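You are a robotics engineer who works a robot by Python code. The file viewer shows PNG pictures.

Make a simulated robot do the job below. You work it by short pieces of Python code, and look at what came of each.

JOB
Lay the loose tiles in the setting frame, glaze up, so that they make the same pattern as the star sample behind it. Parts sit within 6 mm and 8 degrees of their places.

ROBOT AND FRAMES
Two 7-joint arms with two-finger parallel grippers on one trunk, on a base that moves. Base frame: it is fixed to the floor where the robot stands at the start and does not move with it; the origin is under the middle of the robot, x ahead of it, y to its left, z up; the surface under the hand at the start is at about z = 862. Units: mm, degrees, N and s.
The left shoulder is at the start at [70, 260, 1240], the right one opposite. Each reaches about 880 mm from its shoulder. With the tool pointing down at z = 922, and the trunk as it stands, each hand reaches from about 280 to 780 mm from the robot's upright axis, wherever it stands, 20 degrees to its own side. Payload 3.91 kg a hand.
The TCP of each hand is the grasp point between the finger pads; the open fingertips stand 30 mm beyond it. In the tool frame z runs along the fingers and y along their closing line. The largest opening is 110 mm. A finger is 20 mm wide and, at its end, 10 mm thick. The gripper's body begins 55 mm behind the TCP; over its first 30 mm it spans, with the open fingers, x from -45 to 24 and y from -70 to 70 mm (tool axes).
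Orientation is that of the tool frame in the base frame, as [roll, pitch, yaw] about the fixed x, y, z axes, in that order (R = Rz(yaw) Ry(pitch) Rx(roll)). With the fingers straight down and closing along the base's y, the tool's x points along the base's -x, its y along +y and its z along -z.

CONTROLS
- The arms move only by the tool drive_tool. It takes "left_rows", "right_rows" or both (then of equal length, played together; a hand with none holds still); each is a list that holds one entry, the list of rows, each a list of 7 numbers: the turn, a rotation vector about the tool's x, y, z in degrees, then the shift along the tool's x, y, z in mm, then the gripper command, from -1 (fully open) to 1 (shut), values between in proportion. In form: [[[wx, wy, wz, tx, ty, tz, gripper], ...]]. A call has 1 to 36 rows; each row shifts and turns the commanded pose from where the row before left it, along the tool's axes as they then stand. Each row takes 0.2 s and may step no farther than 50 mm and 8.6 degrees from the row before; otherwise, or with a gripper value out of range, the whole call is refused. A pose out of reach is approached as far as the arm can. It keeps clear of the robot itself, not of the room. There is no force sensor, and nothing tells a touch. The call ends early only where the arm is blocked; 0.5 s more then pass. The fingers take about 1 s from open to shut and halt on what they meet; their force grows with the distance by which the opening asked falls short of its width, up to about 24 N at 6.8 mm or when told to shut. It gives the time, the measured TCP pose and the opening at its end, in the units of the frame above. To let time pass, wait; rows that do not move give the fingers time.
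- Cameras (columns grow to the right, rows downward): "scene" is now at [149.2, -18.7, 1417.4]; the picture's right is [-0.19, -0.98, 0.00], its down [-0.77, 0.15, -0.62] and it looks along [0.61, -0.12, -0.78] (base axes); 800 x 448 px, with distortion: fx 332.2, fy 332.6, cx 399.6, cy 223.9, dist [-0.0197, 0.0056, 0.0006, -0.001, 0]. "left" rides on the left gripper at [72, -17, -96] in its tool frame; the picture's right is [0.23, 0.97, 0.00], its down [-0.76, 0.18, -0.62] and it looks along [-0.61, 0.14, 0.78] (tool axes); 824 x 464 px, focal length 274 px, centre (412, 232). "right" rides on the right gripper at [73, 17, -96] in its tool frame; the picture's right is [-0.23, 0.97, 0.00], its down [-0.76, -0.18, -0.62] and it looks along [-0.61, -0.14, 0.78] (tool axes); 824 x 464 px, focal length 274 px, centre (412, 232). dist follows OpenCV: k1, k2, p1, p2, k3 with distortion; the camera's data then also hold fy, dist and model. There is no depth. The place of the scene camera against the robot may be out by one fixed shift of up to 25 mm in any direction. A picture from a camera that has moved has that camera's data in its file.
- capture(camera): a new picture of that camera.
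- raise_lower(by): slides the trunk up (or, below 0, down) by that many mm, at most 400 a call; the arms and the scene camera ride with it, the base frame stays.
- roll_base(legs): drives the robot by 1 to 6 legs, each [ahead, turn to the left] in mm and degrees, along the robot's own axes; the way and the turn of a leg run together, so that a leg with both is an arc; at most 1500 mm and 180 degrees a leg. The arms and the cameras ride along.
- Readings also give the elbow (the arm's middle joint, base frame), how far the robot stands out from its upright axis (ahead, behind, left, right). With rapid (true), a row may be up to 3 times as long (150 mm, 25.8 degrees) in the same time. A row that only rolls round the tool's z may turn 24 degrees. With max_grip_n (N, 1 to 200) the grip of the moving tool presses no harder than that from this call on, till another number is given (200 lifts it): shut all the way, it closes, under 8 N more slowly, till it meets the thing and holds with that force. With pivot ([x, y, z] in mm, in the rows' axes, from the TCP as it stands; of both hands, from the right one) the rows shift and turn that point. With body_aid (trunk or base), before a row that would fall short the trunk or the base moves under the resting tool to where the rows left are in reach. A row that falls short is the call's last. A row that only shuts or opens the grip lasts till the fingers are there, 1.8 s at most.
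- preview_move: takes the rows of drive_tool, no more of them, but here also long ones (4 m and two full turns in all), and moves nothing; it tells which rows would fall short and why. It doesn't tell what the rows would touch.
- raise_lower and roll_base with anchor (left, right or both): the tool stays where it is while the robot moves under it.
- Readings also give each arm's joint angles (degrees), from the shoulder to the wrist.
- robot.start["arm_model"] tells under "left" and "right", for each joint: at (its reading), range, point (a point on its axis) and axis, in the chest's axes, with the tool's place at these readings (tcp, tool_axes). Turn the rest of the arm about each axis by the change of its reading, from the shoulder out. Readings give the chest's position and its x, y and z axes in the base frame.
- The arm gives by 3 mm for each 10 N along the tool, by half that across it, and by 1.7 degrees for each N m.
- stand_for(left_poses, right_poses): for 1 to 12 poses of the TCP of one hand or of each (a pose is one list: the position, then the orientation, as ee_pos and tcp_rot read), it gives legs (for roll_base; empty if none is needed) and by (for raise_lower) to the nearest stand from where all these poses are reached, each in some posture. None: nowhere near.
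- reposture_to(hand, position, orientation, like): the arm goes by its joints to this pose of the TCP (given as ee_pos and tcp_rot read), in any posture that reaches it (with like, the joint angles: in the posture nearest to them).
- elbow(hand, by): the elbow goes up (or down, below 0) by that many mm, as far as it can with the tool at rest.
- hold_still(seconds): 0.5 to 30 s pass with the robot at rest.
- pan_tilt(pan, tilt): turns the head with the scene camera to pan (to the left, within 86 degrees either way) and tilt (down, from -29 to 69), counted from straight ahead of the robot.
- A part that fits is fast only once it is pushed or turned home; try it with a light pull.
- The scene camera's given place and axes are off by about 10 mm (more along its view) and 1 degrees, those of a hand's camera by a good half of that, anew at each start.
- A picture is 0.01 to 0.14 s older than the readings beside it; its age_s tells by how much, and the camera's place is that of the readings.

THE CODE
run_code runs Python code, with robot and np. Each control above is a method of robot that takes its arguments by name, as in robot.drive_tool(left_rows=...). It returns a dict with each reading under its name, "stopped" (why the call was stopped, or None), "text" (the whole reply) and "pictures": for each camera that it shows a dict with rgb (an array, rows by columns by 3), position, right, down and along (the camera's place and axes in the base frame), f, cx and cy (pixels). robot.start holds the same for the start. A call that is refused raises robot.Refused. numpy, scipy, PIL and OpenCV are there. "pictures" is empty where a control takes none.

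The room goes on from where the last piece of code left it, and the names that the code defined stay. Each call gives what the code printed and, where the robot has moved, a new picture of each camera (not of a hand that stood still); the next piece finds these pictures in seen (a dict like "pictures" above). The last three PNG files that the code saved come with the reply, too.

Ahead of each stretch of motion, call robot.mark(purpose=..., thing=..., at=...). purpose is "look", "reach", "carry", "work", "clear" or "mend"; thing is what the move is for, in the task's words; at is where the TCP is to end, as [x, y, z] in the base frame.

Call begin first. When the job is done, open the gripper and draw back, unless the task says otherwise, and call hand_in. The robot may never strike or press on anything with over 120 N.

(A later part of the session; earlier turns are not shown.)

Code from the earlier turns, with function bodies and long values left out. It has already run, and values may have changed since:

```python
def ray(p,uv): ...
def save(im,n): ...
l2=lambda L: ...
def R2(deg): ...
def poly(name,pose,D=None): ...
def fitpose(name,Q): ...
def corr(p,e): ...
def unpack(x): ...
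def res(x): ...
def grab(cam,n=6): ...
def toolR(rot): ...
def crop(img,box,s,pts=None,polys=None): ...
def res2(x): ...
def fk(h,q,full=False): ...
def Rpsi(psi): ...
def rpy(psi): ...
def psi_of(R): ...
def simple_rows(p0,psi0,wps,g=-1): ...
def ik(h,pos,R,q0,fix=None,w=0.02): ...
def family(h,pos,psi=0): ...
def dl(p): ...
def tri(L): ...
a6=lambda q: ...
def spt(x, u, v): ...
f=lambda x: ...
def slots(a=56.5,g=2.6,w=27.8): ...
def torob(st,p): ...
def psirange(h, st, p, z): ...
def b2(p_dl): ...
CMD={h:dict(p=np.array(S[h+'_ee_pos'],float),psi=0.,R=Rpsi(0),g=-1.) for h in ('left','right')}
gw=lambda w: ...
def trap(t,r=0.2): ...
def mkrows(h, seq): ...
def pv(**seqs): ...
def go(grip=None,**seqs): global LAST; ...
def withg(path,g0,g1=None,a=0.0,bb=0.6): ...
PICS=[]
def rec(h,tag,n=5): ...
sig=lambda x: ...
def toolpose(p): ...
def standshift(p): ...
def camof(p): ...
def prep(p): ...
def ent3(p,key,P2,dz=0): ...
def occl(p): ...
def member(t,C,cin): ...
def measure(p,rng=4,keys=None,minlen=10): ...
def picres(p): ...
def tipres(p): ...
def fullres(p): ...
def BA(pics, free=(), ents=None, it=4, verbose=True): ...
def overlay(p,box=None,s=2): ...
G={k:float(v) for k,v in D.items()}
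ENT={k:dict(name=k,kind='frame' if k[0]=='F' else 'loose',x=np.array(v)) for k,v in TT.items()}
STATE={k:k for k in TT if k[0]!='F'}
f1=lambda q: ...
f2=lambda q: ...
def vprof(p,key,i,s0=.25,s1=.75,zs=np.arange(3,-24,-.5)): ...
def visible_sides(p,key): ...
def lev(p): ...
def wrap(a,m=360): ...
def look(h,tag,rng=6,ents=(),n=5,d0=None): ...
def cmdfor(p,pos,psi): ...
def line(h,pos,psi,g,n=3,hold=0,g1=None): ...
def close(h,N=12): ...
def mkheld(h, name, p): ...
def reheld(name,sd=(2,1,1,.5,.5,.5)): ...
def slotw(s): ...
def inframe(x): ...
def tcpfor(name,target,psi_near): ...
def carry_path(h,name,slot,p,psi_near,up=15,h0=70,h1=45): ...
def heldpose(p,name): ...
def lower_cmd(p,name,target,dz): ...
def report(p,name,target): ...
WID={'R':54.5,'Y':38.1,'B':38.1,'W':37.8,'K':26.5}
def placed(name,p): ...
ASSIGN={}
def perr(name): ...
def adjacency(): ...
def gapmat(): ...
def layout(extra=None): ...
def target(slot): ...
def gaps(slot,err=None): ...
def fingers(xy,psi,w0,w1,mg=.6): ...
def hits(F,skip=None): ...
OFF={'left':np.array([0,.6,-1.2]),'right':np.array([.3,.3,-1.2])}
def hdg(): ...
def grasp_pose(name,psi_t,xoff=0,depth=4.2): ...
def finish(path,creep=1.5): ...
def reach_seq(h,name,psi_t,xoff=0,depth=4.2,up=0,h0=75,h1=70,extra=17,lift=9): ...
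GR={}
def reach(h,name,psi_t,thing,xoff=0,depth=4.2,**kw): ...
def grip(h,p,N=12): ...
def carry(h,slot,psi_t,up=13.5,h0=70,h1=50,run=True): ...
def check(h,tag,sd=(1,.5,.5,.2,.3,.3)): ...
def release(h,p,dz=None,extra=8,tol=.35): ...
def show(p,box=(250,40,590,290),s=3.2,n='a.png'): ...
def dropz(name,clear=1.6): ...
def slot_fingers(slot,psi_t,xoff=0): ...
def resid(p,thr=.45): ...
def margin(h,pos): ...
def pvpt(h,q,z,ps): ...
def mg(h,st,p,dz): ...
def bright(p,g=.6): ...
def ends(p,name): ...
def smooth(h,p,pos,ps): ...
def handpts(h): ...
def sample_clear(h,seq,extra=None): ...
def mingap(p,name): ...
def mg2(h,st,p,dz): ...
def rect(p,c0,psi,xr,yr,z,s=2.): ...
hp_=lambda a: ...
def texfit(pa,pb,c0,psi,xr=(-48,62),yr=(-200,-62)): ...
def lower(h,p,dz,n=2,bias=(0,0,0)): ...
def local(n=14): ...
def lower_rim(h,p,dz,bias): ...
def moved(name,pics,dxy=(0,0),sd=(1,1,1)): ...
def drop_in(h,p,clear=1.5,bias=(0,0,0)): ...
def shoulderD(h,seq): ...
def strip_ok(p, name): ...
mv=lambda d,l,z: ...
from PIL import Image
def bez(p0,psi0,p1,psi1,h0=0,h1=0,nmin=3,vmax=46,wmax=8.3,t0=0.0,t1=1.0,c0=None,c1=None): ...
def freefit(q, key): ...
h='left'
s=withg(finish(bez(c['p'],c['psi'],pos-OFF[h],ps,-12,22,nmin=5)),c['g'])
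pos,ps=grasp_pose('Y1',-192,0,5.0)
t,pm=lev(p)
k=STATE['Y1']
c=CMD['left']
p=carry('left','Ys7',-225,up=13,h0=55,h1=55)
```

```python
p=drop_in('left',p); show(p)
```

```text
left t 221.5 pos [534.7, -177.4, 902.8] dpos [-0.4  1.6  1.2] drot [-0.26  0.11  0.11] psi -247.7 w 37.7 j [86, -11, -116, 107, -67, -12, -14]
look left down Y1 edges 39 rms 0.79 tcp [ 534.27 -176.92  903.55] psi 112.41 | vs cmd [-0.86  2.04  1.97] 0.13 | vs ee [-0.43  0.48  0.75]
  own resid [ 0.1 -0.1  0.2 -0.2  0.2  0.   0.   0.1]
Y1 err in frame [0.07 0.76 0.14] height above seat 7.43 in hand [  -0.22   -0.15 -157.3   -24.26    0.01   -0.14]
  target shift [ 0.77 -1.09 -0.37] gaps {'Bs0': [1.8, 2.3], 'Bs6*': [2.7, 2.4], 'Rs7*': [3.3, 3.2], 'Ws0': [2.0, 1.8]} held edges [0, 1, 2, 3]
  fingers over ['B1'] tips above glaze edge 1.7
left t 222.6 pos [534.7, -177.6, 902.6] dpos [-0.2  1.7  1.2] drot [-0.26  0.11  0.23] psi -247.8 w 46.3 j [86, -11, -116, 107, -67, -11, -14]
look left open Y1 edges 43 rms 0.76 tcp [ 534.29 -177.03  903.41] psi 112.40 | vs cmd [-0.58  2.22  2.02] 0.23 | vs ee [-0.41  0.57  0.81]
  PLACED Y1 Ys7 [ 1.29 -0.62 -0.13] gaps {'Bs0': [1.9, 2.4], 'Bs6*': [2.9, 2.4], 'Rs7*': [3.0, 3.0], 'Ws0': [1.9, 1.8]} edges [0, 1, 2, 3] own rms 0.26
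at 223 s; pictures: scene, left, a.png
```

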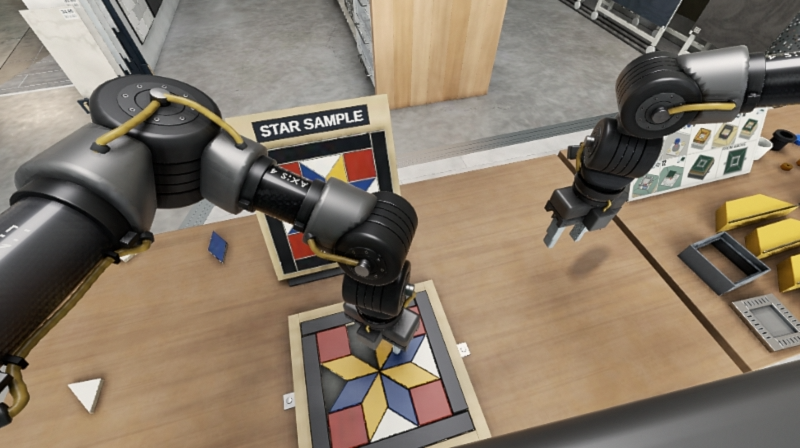

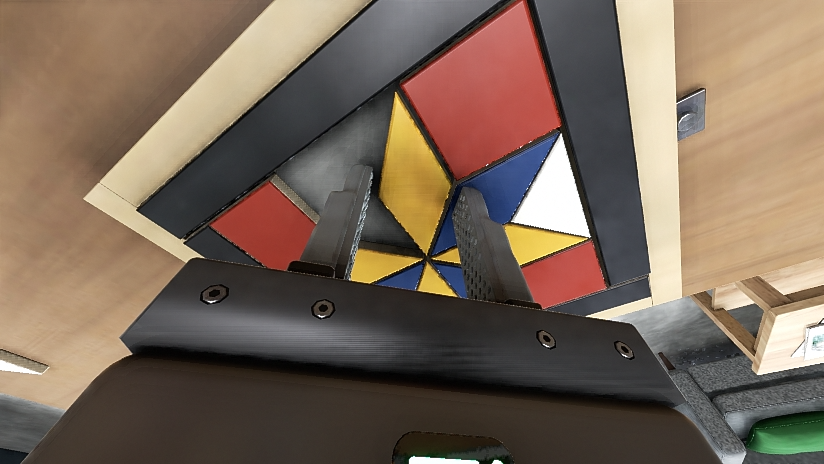

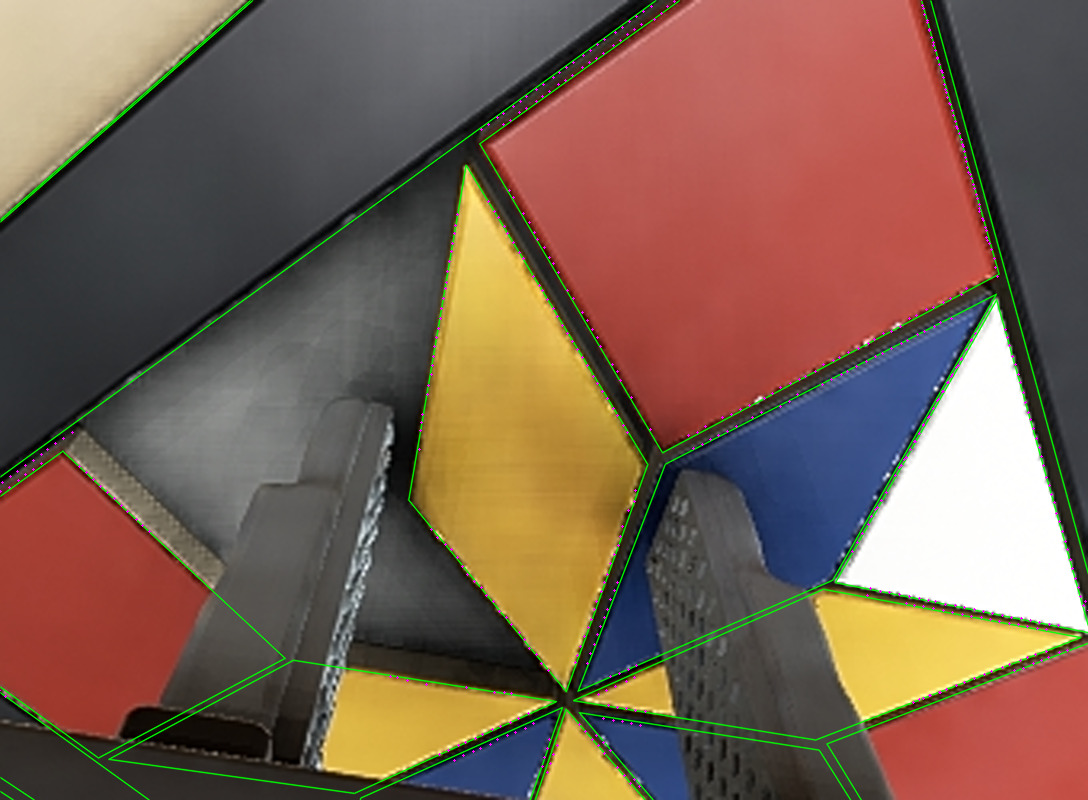

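```python
OFF['left']=np.array([-1.2,1.5,2.9])
for ps_ in (-188,-143):
  for a in ((0,0),(-30,30),(-45,45),(-60,60)):
    ARC=np.array(a,float); s=reach_seq('left','B2',ps_,depth=4.8,h0=60,h1=65); print(ps_,a,len(s),pv(left=s),sample_clear('left',s),shoulderD('left',s))
```

```text
B2 grasp at [936.03  -9.44 885.06] psi -210.6 finger hits []
-188 (0, 0) 19 every row is in reach 0.0 (427, 596)
B2 grasp at [936.03  -9.44 885.06] psi -210.6 finger hits []
-188 (-30, 30) 19 every row is in reach 0.0 (400, 596)
B2 grasp at [936.03  -9.44 885.06] psi -210.6 finger hits []
-188 (-45, 45) 19 every row is in reach 9.3 (386, 596)
B2 grasp at [936.03  -9.44 885.06] psi -210.6 finger hits []
-188 (-60, 60) 19 every row is in reach 24.7 (369, 596)
B2 grasp at [936.03  -9.44 885.06] psi -165.6 finger hits []
-143 (0, 0) 19 every row is in reach 0.0 (427, 596)
B2 grasp at [936.03  -9.44 885.06] psi -165.6 finger hits []
-143 (-30, 30) 19 every row is in reach 7.3 (400, 596)
B2 grasp at [936.03  -9.44 885.06] psi -165.6 finger hits []
-143 (-45, 45) 19 every row is in reach 20.4 (386, 596)
B2 grasp at [936.03  -9.44 885.06] psi -165.6 finger hits []
-143 (-60, 60) 19 every row is in reach 32.5 (369, 596)
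at 223 s; pictures: scene
```

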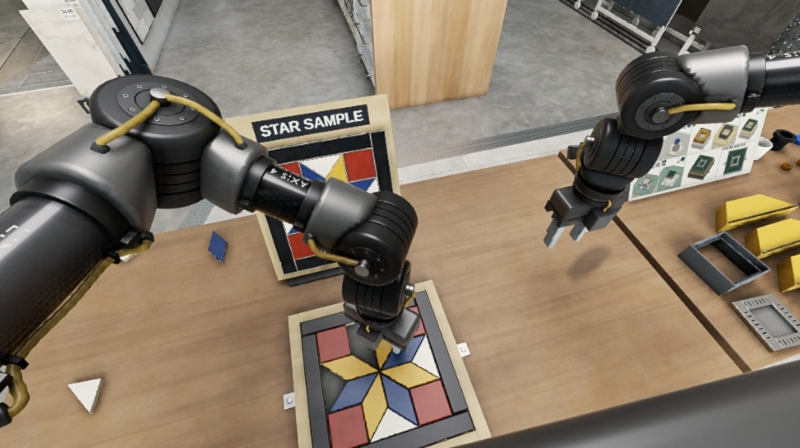

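```python
ARC=np.array([-70,75.])
p=reach('left','B2',-143,'blue rhombus tile',depth=4.8,h0=60,h1=70); show(p)
```

```text
B2 grasp at [936.03  -9.44 885.06] psi -165.6 finger hits []
  sample clearance 37.6 wrist-shoulder (356, 596)
left t 226.9 pos [938.1, -10.3, 885.3] dpos [0.9 0.6 3.1] drot [ 0.07  0.12 -0.24] psi -165.6 w 55.5 j [86, 23, -121, 63, -59, 11, -6]
look left at B2 edges 4 rms 0.13 tcp [937.17  -9.56 886.02] psi -165.78 | vs cmd [-0.06  1.38  3.86] -0.23 | vs ee [-0.93  0.74  0.72]
  to do (hand axes) [ 1.14 -0.42 -0.96  0.41]
at 227 s; pictures: scene, left, a.png
```

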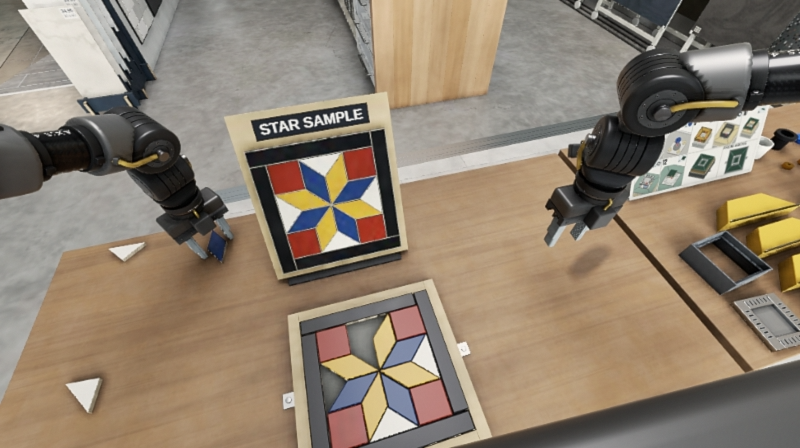

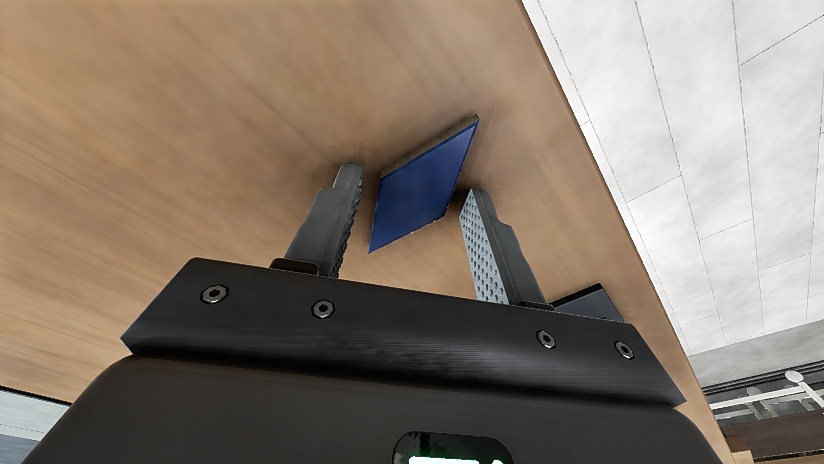

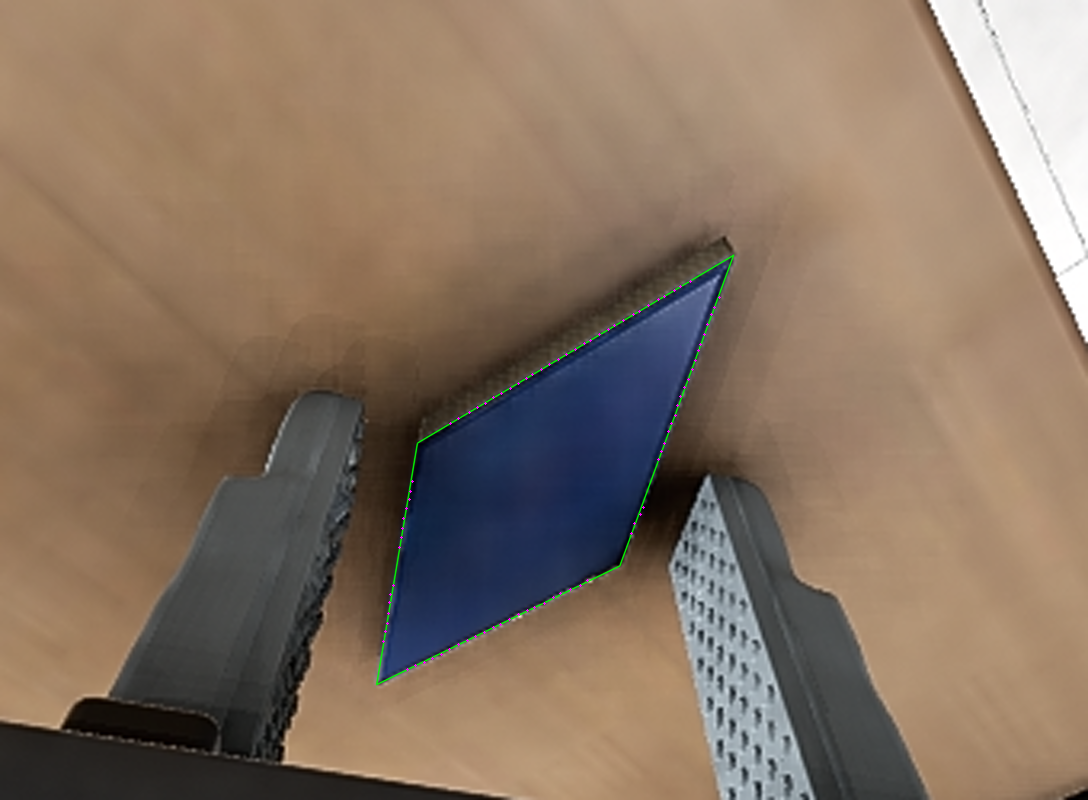

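```python
p=grip('left',p,N=14); show(p); print(freefit(p,STATE['B2']))
OFF['left']=np.array([-0.3,1.0,2.5])
for a in ((-60,60),(-70,75)):
    ARC=np.array(a,float); print(a,carry('left','Bs0',-135,up=13,h0=70,h1=55,dry=True))
```

```text
left t 228.2 pos [935.6, -10.6, 885.0] dpos [-0.4  0.2  3.7] drot [0.05 0.22 0.14] psi -165.1 w 37.6 j [86, 23, -121, 63, -59, 11, -5]
  held [ -0.35  -0.46 157.31 -24.22  -0.07   0.3 ] edges [0, 2, 3] rms 0.16 vs cmd [-0.47  0.66  2.66]
(array([ -0.18,  -0.41, 157.27, -24.58,  -0.13,   0.35]), 3)
  sample clearance 31.1 wrist-shoulder (357, 592)
(-60, 60) (17, 'every row is in reach')
  sample clearance 41.1 wrist-shoulder (346, 592)
(-70, 75) (17, 'every row is in reach')
at 228 s; pictures: scene, left, a.png
```

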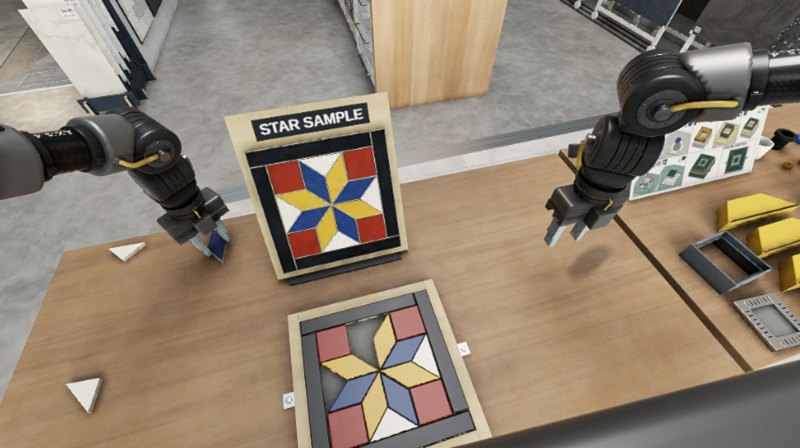

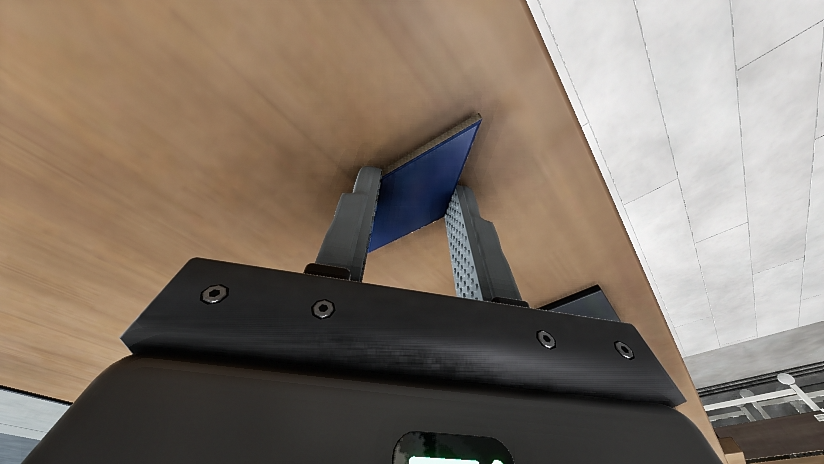

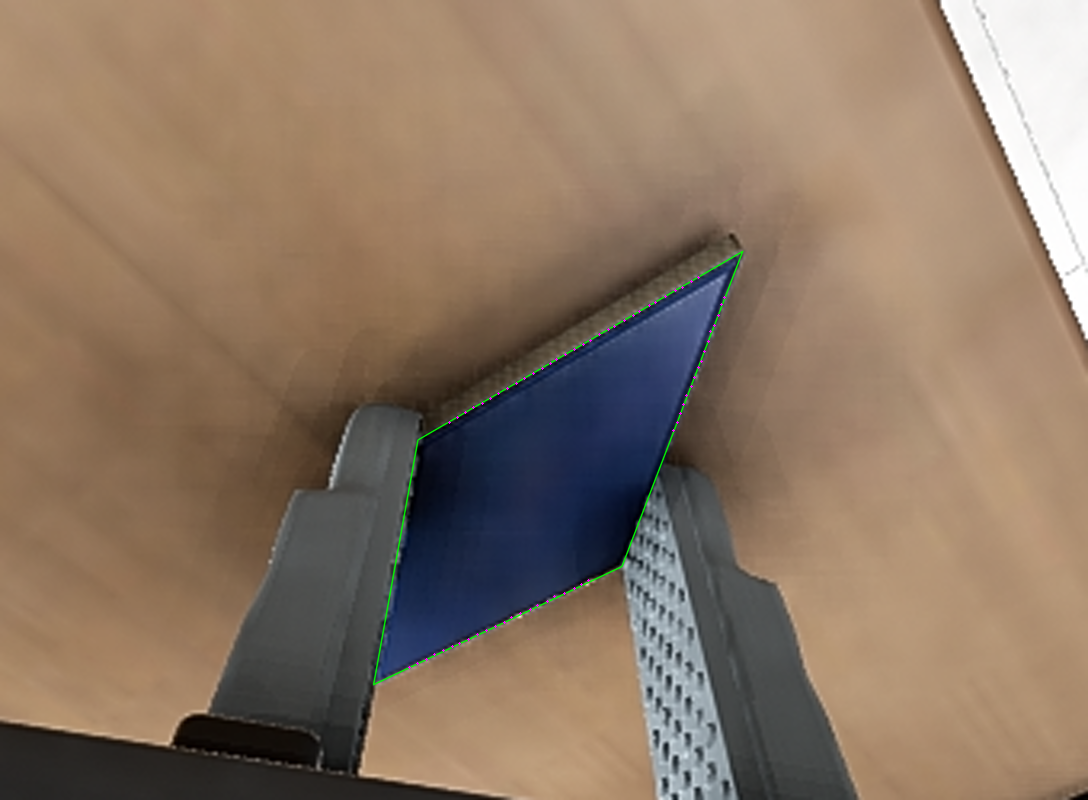

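```python
ARC=np.array([-68,70.])
p=carry('left','Bs0',-135,up=13,h0=70,h1=55); show(p); ARC=np.zeros(2)
```

```text
sample clearance 38.5 wrist-shoulder (349, 592)
left t 232.0 pos [549.2, -140.1, 909.2] dpos [-0.8  1.5  2.6] drot [-0.08  0.18 -0.36] psi -156.5 w 37.6 j [86, -6, -115, 115, -68, -14, 79]
look left hover B2 edges 36 rms 0.75 tcp [ 549.1  -140.7   908.64] psi -156.85 | vs cmd [-0.89  0.93  2.06] -0.31 | vs ee [-0.1  -0.6  -0.56]
  own resid [-0.1 -0.2 -0.1 -0.3 -0.  -0.2]
B2 err in frame [-0.66 -0.33 -0.33] height above seat 12.52 in hand [ -0.27  -0.51 157.3  -24.27  -0.16   0.43]
  target shift [1.07 0.25 0.43] gaps {'Ys1*': [1.6, 1.3], 'Ys7*': [1.9, 2.1], 'Rs1*': [2.7, 2.6], 'Ws0': [1.8, 1.9]} held edges [0, 2, 3]
  fingers over ['Y1', 'Y2', 'R2'] tips above glaze edge 6.8
at 232 s; pictures: scene, left, a.png
```

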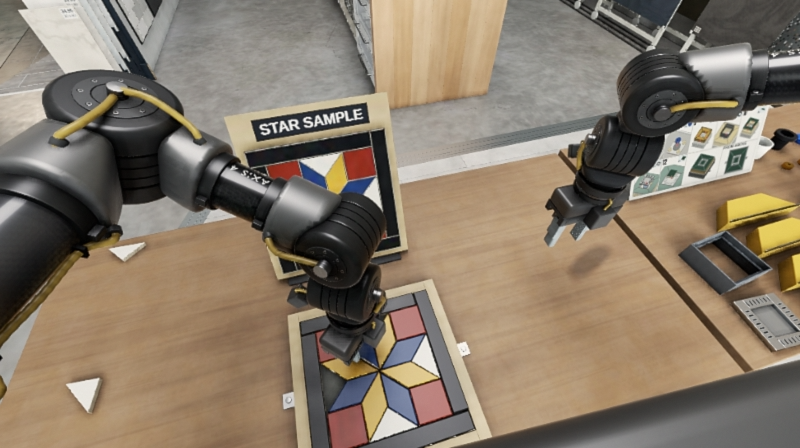

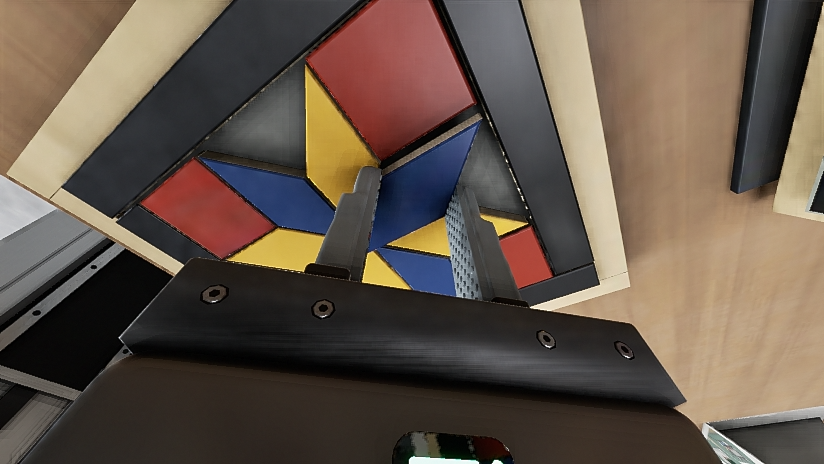

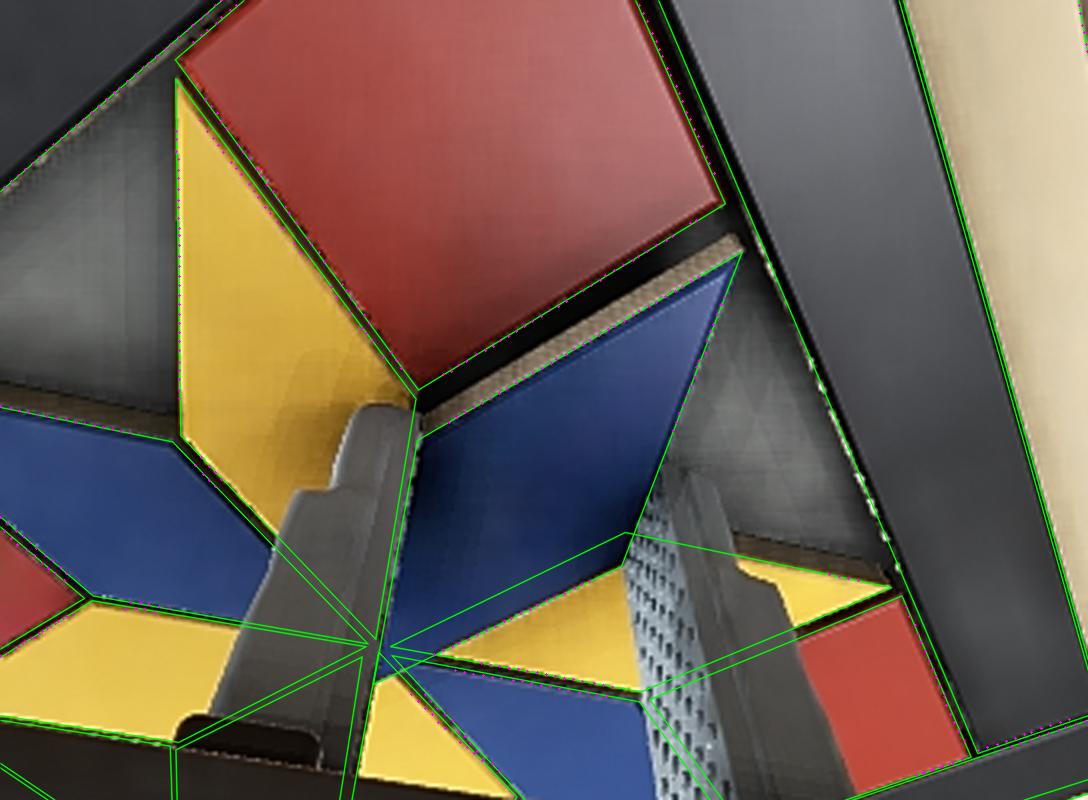

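```python
p=drop_in('left',p); show(p)
```

```text
left t 232.8 pos [550.6, -139.8, 903.3] dpos [-0.1  1.8  1.9] drot [-0.13  0.05  0.01] psi -156.2 w 37.6 j [86, -6, -116, 114, -68, -14, 78]
look left down B2 edges 35 rms 0.75 tcp [ 549.99 -140.06  903.61] psi -156.32 | vs cmd [-0.74  1.5   2.22] -0.11 | vs ee [-0.61 -0.26  0.31]
  own resid [-0.1 -0.2 -0.  -0.2 -0.2 -0.1]
B2 err in frame [-0.11  0.55  0.2 ] height above seat 7.46 in hand [ -0.23  -0.54 157.3  -24.29  -0.24   0.5 ]
  target shift [1.07 0.26 0.43] gaps {'Ys1*': [1.3, 1.5], 'Ys7*': [2.3, 3.0], 'Rs1*': [1.4, 1.8], 'Ws0': [1.8, 2.3]} held edges [0, 2, 3]
  fingers over ['Y1', 'Y2', 'R2'] tips above glaze edge 1.8
left t 233.6 pos [550.4, -139.9, 903.2] dpos [-0.3  1.7  1.8] drot [-0.13  0.05 -0.09] psi -156.2 w 46.5 j [86, -6, -116, 114, -68, -14, 78]
look left open B2 edges 33 rms 0.73 tcp [ 549.71 -140.15  903.5 ] psi -156.34 | vs cmd [-1.03  1.41  2.11] -0.13 | vs ee [-0.69 -0.25  0.3 ]
  PLACED B2 Bs0 [0.77 0.24 0.81] gaps {'Ys1*': [1.5, 1.9], 'Ys7*': [1.7, 2.5], 'Rs1*': [1.8, 2.4], 'Ws0': [1.7, 2.3]} edges [0, 1, 2, 3] own rms 0.21
at 234 s; pictures: scene, left, a.png
```

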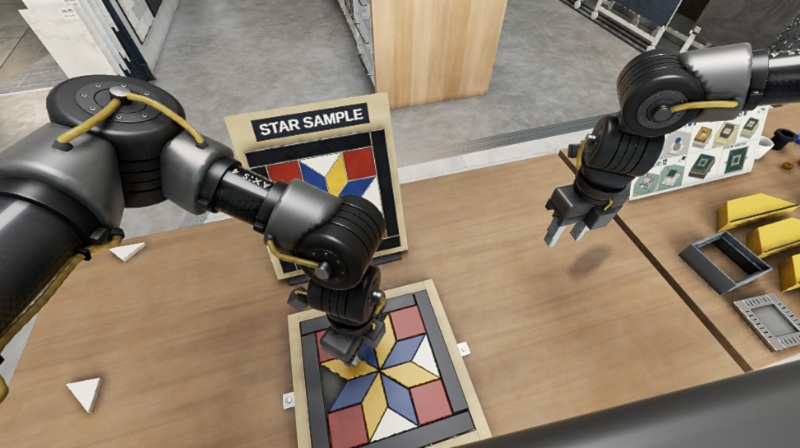

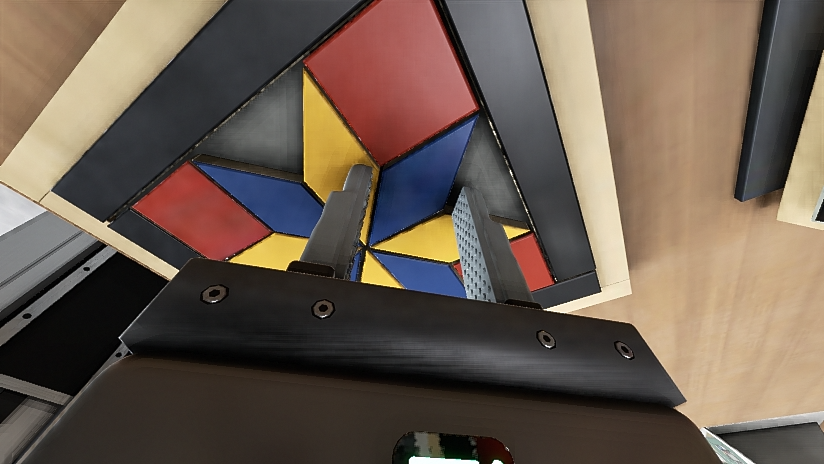

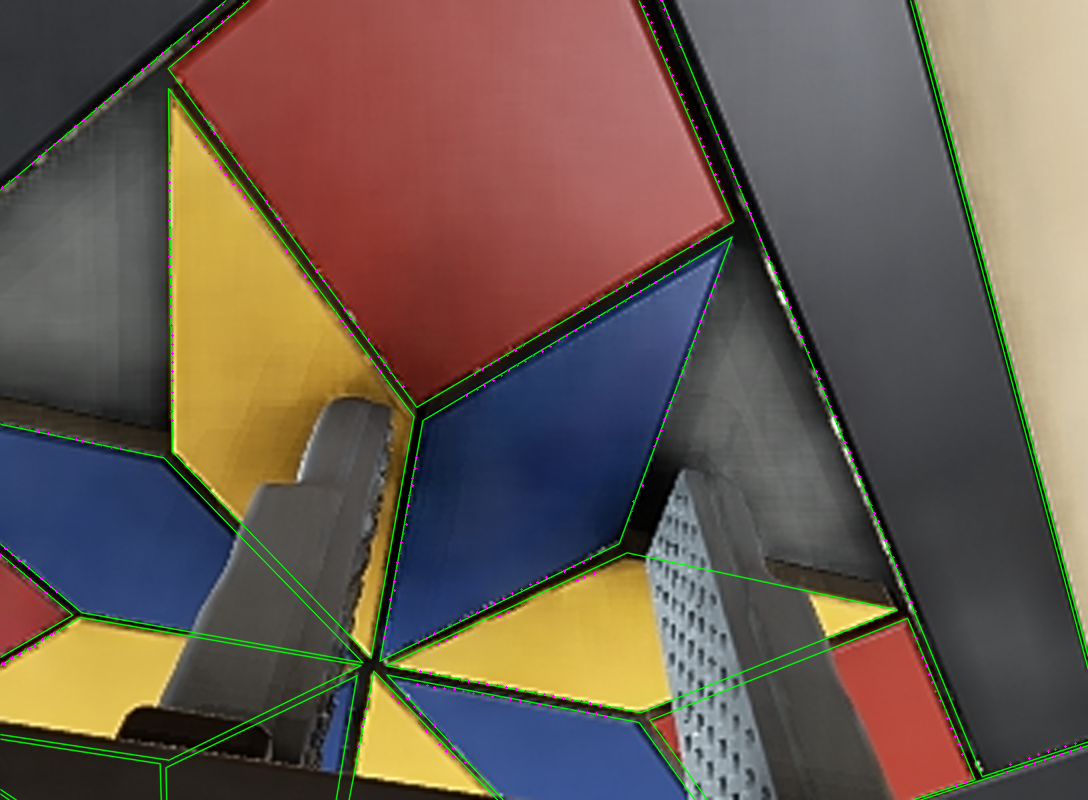

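```python
OFF['left']=np.array([-1.0,1.3,3.0]); ARC=np.array([10,0.])
print(gaps('Ws0'),gaps('Ws2'),WID)
p=reach('left','W2',-139.5,'white triangle tile',depth=4.7,h0=60,h1=70); show(p); ARC=np.zeros(2)
```

```text
{'Bs0*': [1.7, 2.3], 'Ys7*': [2.0, 1.8], 'Ks0*': [1.7, 1.8]} {'Ys1*': [1.9, 2.2], 'Bs2*': [1.9, 2.1], 'Ks2*': [1.8, 2.0]} {'R': 54.5, 'Y': 38.1, 'B': 38.1, 'W': 37.8, 'K': 26.5}
W2 grasp at [778.91 265.2  885.16] psi -161.7 finger hits []
  sample clearance 117.6 wrist-shoulder (327, 422)
left t 237.9 pos [780.3, 265.5, 884.2] dpos [0.4 1.6 2. ] drot [ 0.19 -0.25 -0.19] psi -161.7 w 54.4 j [88, 72, -123, 114, -58, -14, -7]
look left at W2 edges 3 rms 0.02 tcp [779.54 266.25 884.21] psi -161.96 | vs cmd [-0.38  2.35  2.04] -0.25 | vs ee [-0.76  0.75  0.01]
  to do (hand axes) [0.49 0.98 0.96 0.18]
at 238 s; pictures: scene, left, a.png
```

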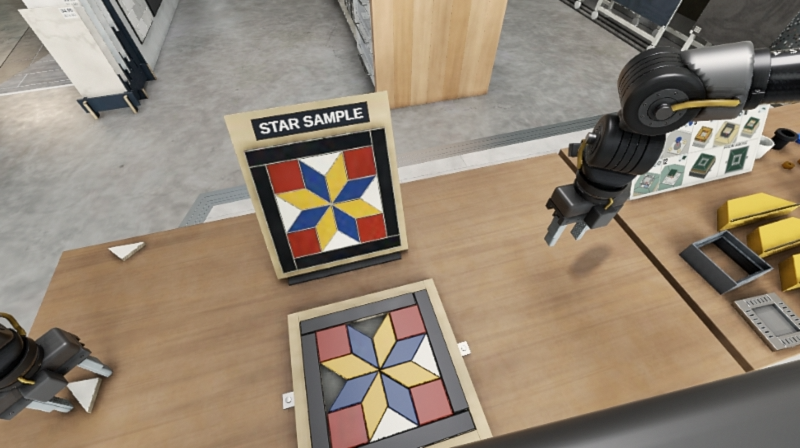

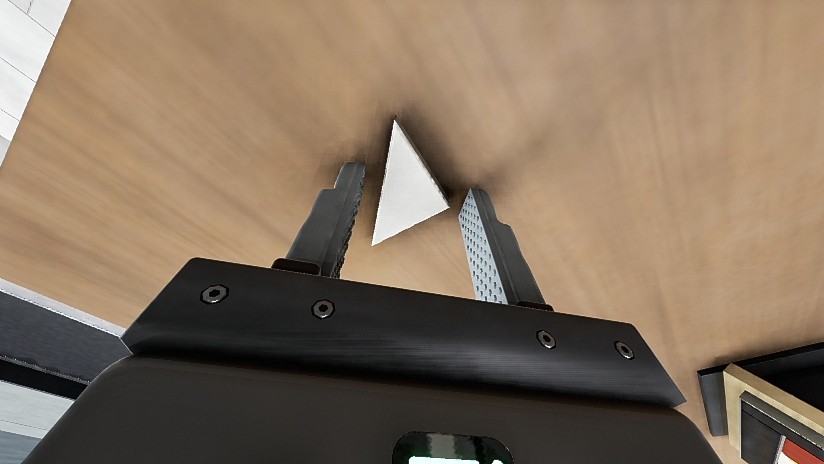

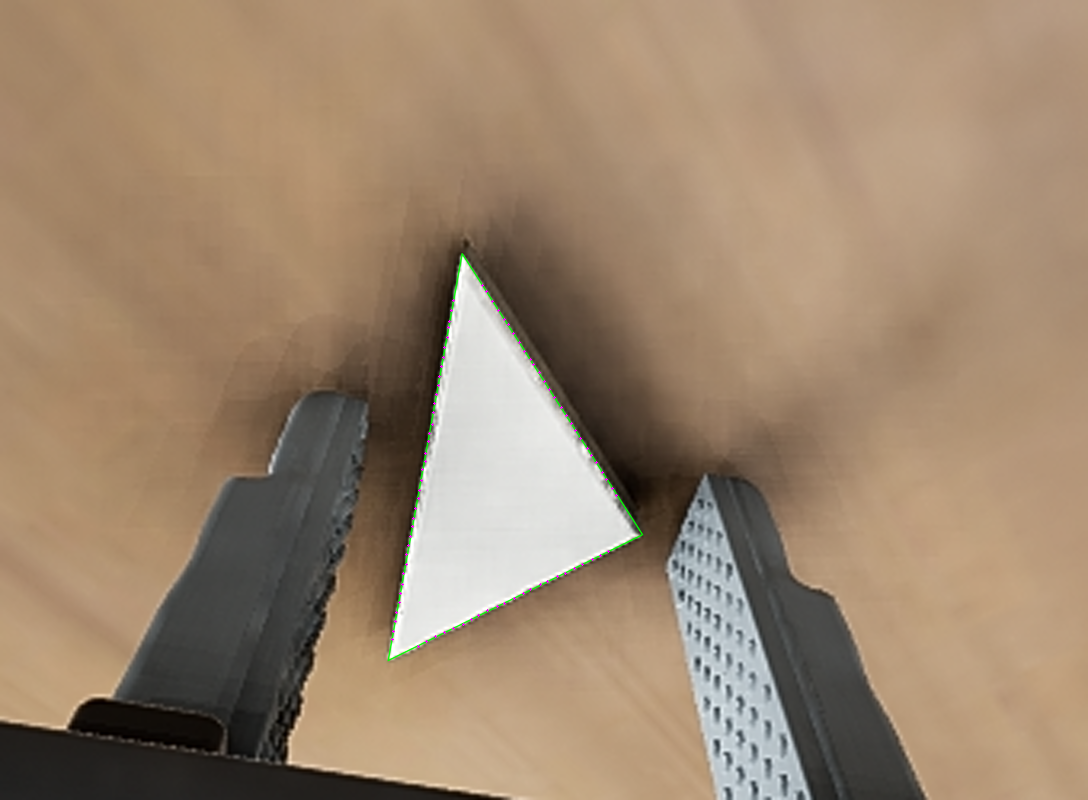

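```python
GR['left']=('W2',-139.5,0,5.3,'white triangle tile')
p=grip('left',p,N=12); show(p); print(freefit(p,STATE['W2']))
OFF['left']=np.array([-0.9,1.2,2.2])
for a in ((0,0),(25,-8),(40,-12)):
    ARC=np.array(a,float); print(a,carry('left','Ws2',-180,up=13,h0=65,h1=45,dry=True))
```

```text
left t 239.3 pos [780.3, 265.1, 885.0] dpos [0.4 1.2 2.8] drot [ 0.28 -0.22 -0.19] psi -161.7 w 37.1 j [88, 72, -123, 114, -58, -14, -7]
  held [  0.59  -0.24   0.1  -24.72  -0.01  -0.2 ] edges [0, 1, 2] rms 0.12 vs cmd [0.06 1.45 2.48]
(array([  0.4 ,  -0.27,   0.11, -24.37,  -0.02,  -0.25]), 3)
  sample clearance 147.7 wrist-shoulder (294, 418)
(0, 0) (18, 'too near')
  sample clearance 130.5 wrist-shoulder (314, 418)
(25, -8) (18, 'every row is in reach')
  sample clearance 120.2 wrist-shoulder (325, 418)
(40, -12) (18, 'every row is in reach')
at 239 s; pictures: scene, left, a.png
```

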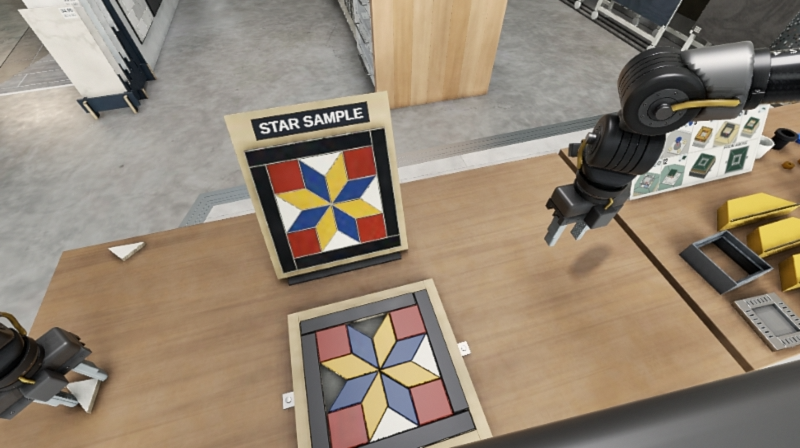

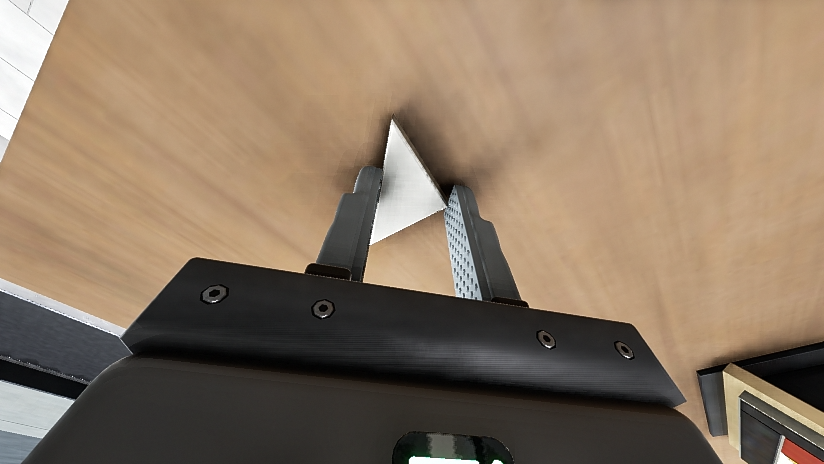

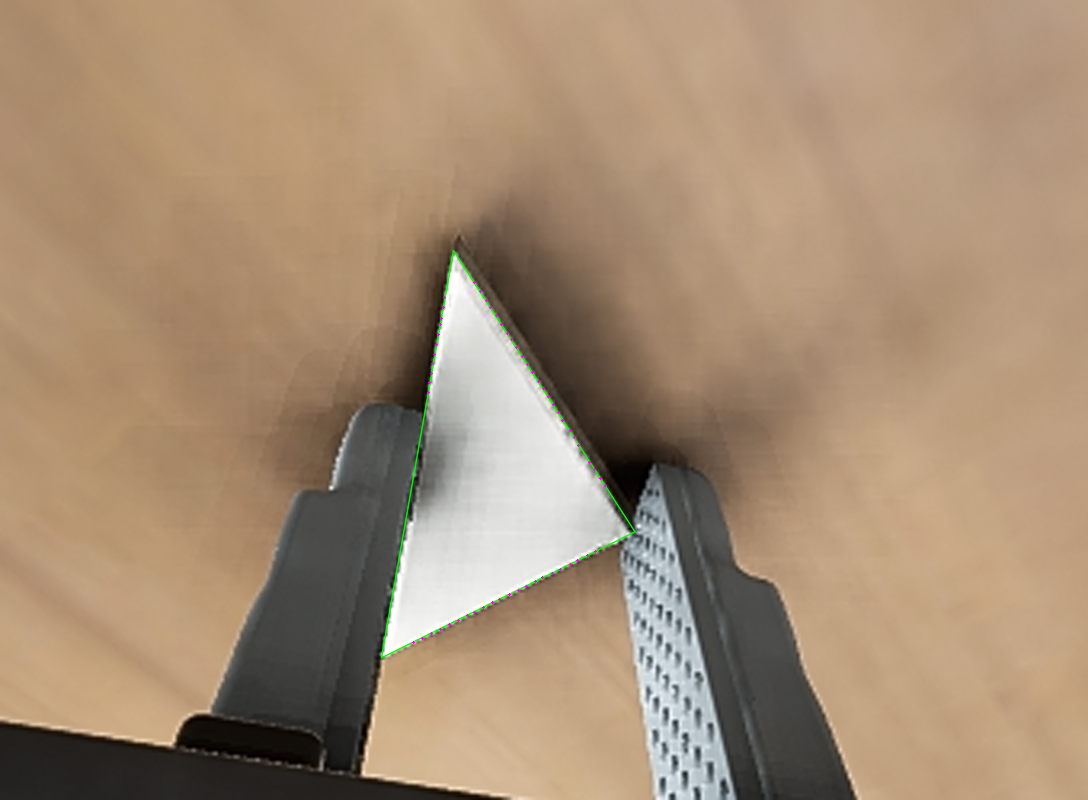

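```python
ARC=np.array([32,-10.])
p=carry('left','Ws2',-180,up=13,h0=65,h1=45); show(p); ARC=np.zeros(2)
```

```text
sample clearance 125.7 wrist-shoulder (319, 418)
left t 243.3 pos [526.9, -69.7, 910.7] dpos [-0.4  1.2  3.3] drot [-0.04 -0.09 -0.21] psi -202.1 w 0.2 j [85, -4, -119, 129, -70, -22, 45]
look left hover W2 edges 46 rms 0.61 tcp [526.14 -69.46 909.66] psi 157.73 | vs cmd [-1.12  1.48  2.29] -0.18 | vs ee [-0.76  0.24 -1.04]
  own resid []
W2 err in frame [-0.23  0.19 -0.18] height above seat 13.09 in hand [  0.59  -0.24   0.1  -24.72  -0.01  -0.2 ]
  target shift [0.02 0.57 0.16] gaps {'Ys1*': [2.1, 2.5], 'Bs2*': [1.9, 2.2], 'Ks2*': [1.7, 1.7]} held edges []
  fingers over ['K2', 'B3', 'Y2'] tips above glaze edge 7.8
at 243 s; pictures: scene, left, a.png
```

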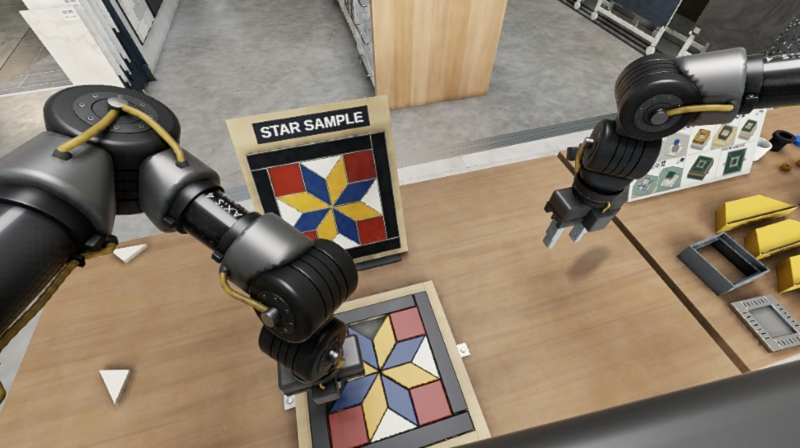

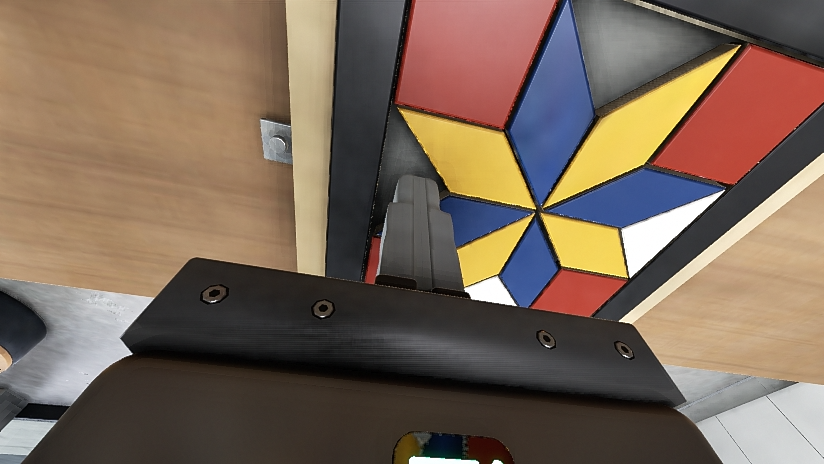

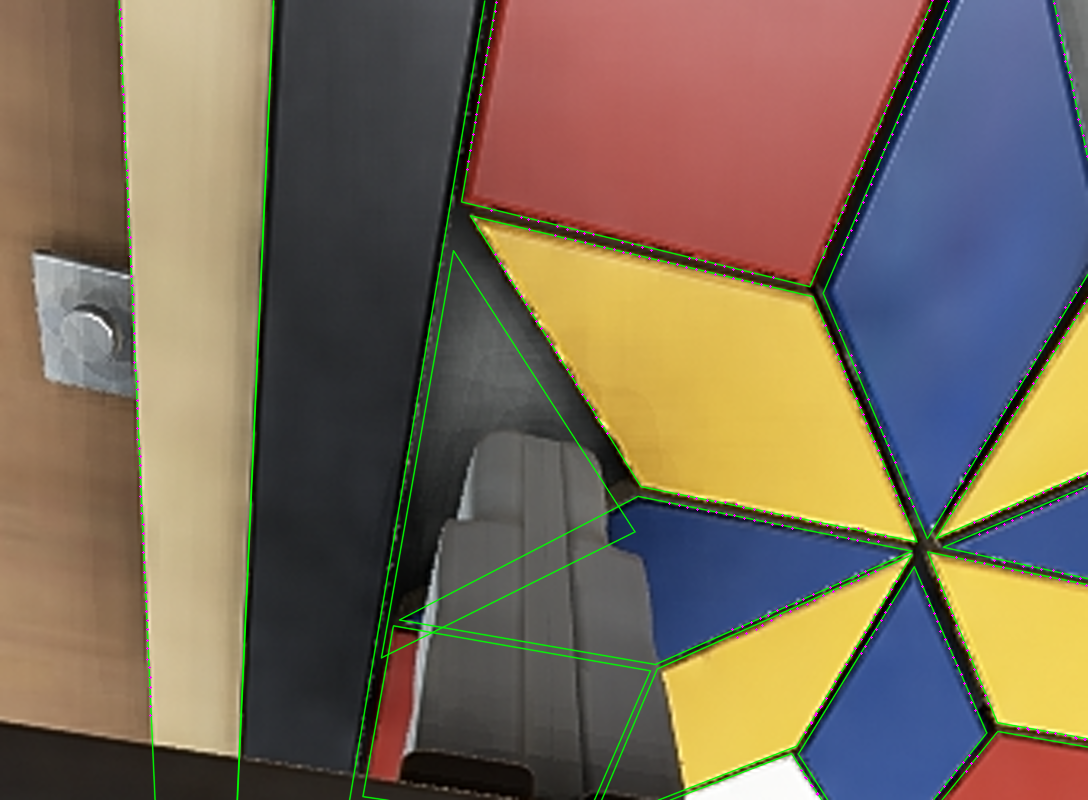

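```python
ASSIGN.pop('W2',None); hov=PICS[-1]
ENT['W2b']=dict(name='W2',kind='loose',x=ENT['W2']['x'].copy()); STATE['W2']='W2b'; hov['state']['W2']='W2b'
q=rec('scene','find W2',8); prep(q)
im=crop(q['rgb'],(60,340,170,430),10,None,[]); im2=crop(q['rgb'],(75,210,185,300),10,None,[])
save(np.array(Image.fromarray(np.hstack([im,im2])).resize((1540,630))),'b.png')
print([ (p_['tag']) for p_ in PICS if p_['cam']=='scene'])
```

```text
['start', 'find W2']
at 243 s; pictures: b.png
```

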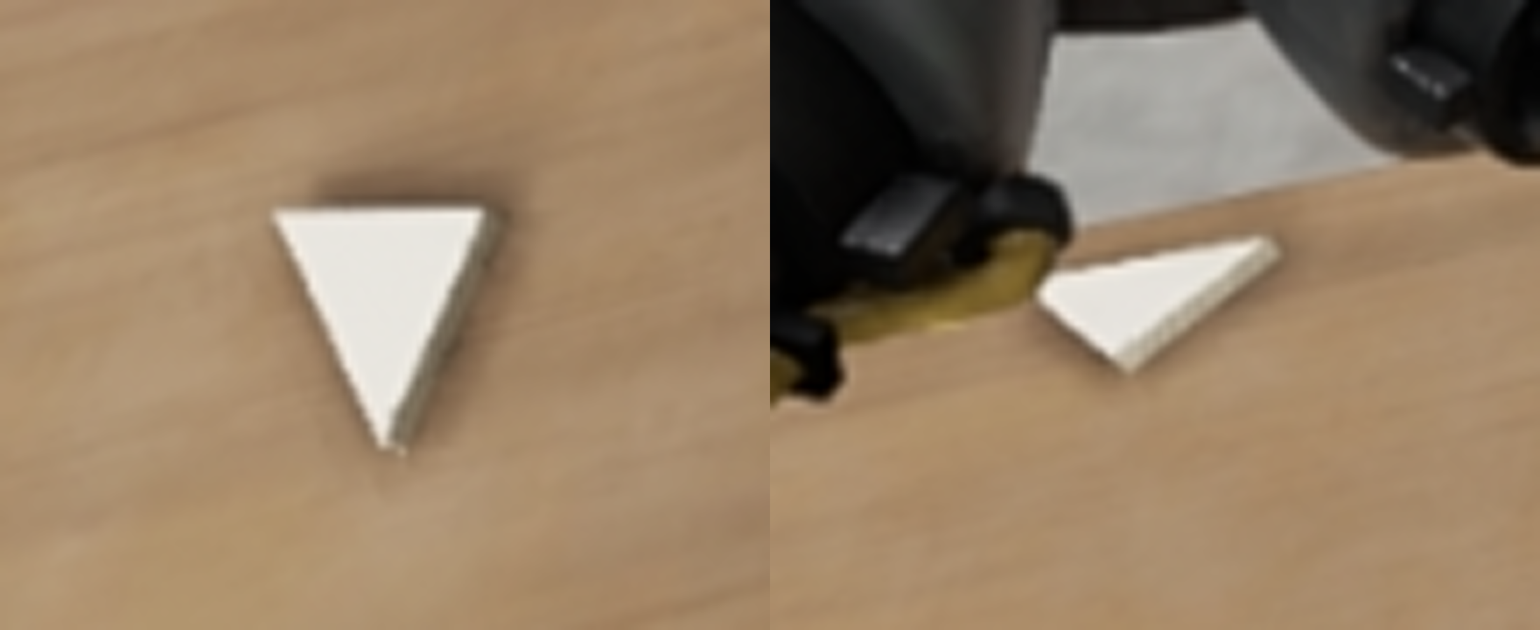

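```python
q['sd']=np.array([4,4,4,.4,.4,.4]); keys=[k for k in q['state'].values() if k!='W2b']+['FO','FI']
q['obs']=[]
for r_ in (5,3,2):
    measure(q,r_,keys=keys); BA([q],ents=[],it=4,verbose=True)
print(q['d'])
c=camof(q)
def bp(c,uv,z):
    r=ray(c,np.array(uv,float)); return c['position']+r*((z-c['position'][2])/r[:,2])[:,None]
X=bp(c,[[98.5,369.6],[129.1,369.1],[114.4,403.5]],G['zT'])[:,:2]
print([dl(x) for x in X],[np.linalg.norm(X[i]-X[(i+1)%3]) for i in range(3)])
apex=X[1]; mid=(X[0]+X[2])/2; v=apex-mid; x0=np.r_[(apex+mid)/2,np.degrees(np.arctan2(v[1],v[0]))-90]
ENT['W2b']['x']=x0.copy(); ENT['W2b']['pri']=(x0.copy(),np.array([4,4,5.]))
for r_ in (3,2): measure(q,r_); BA([q],ents=['W2b'],it=3)
x=ENT['W2b']['x']; print(x0,x,dl(x[:2]),wrap(x[2]-hdg()),'old',dl(ENT['W2']['x'][:2]),wrap(ENT['W2']['x'][2]-hdg()))
save(overlay(q,(60,200,520,448),3),'a.png')
```

```text
rms px 0.70 n 84 
rms px 0.77 n 94 
rms px 0.76 n 98 
[-3.06 -4.68  1.19 -0.08  0.11 -0.1 ]
[array([651.94, 533.3 ]), array([638.39, 481.22]), array([585.55, 493.64])] [np.float64(53.80669516913443), np.float64(54.281334399685036), np.float64(77.32878281750655)]
rms px 0.65 n 98 
rms px 0.61 n 104 
[ 769.62  223.92 -170.77] [ 769.63  223.96 -171.57] [628.57 497.39] -149.4137249272163 old [621.65 539.09] -139.58175227546022
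at 243 s; pictures: a.png
```

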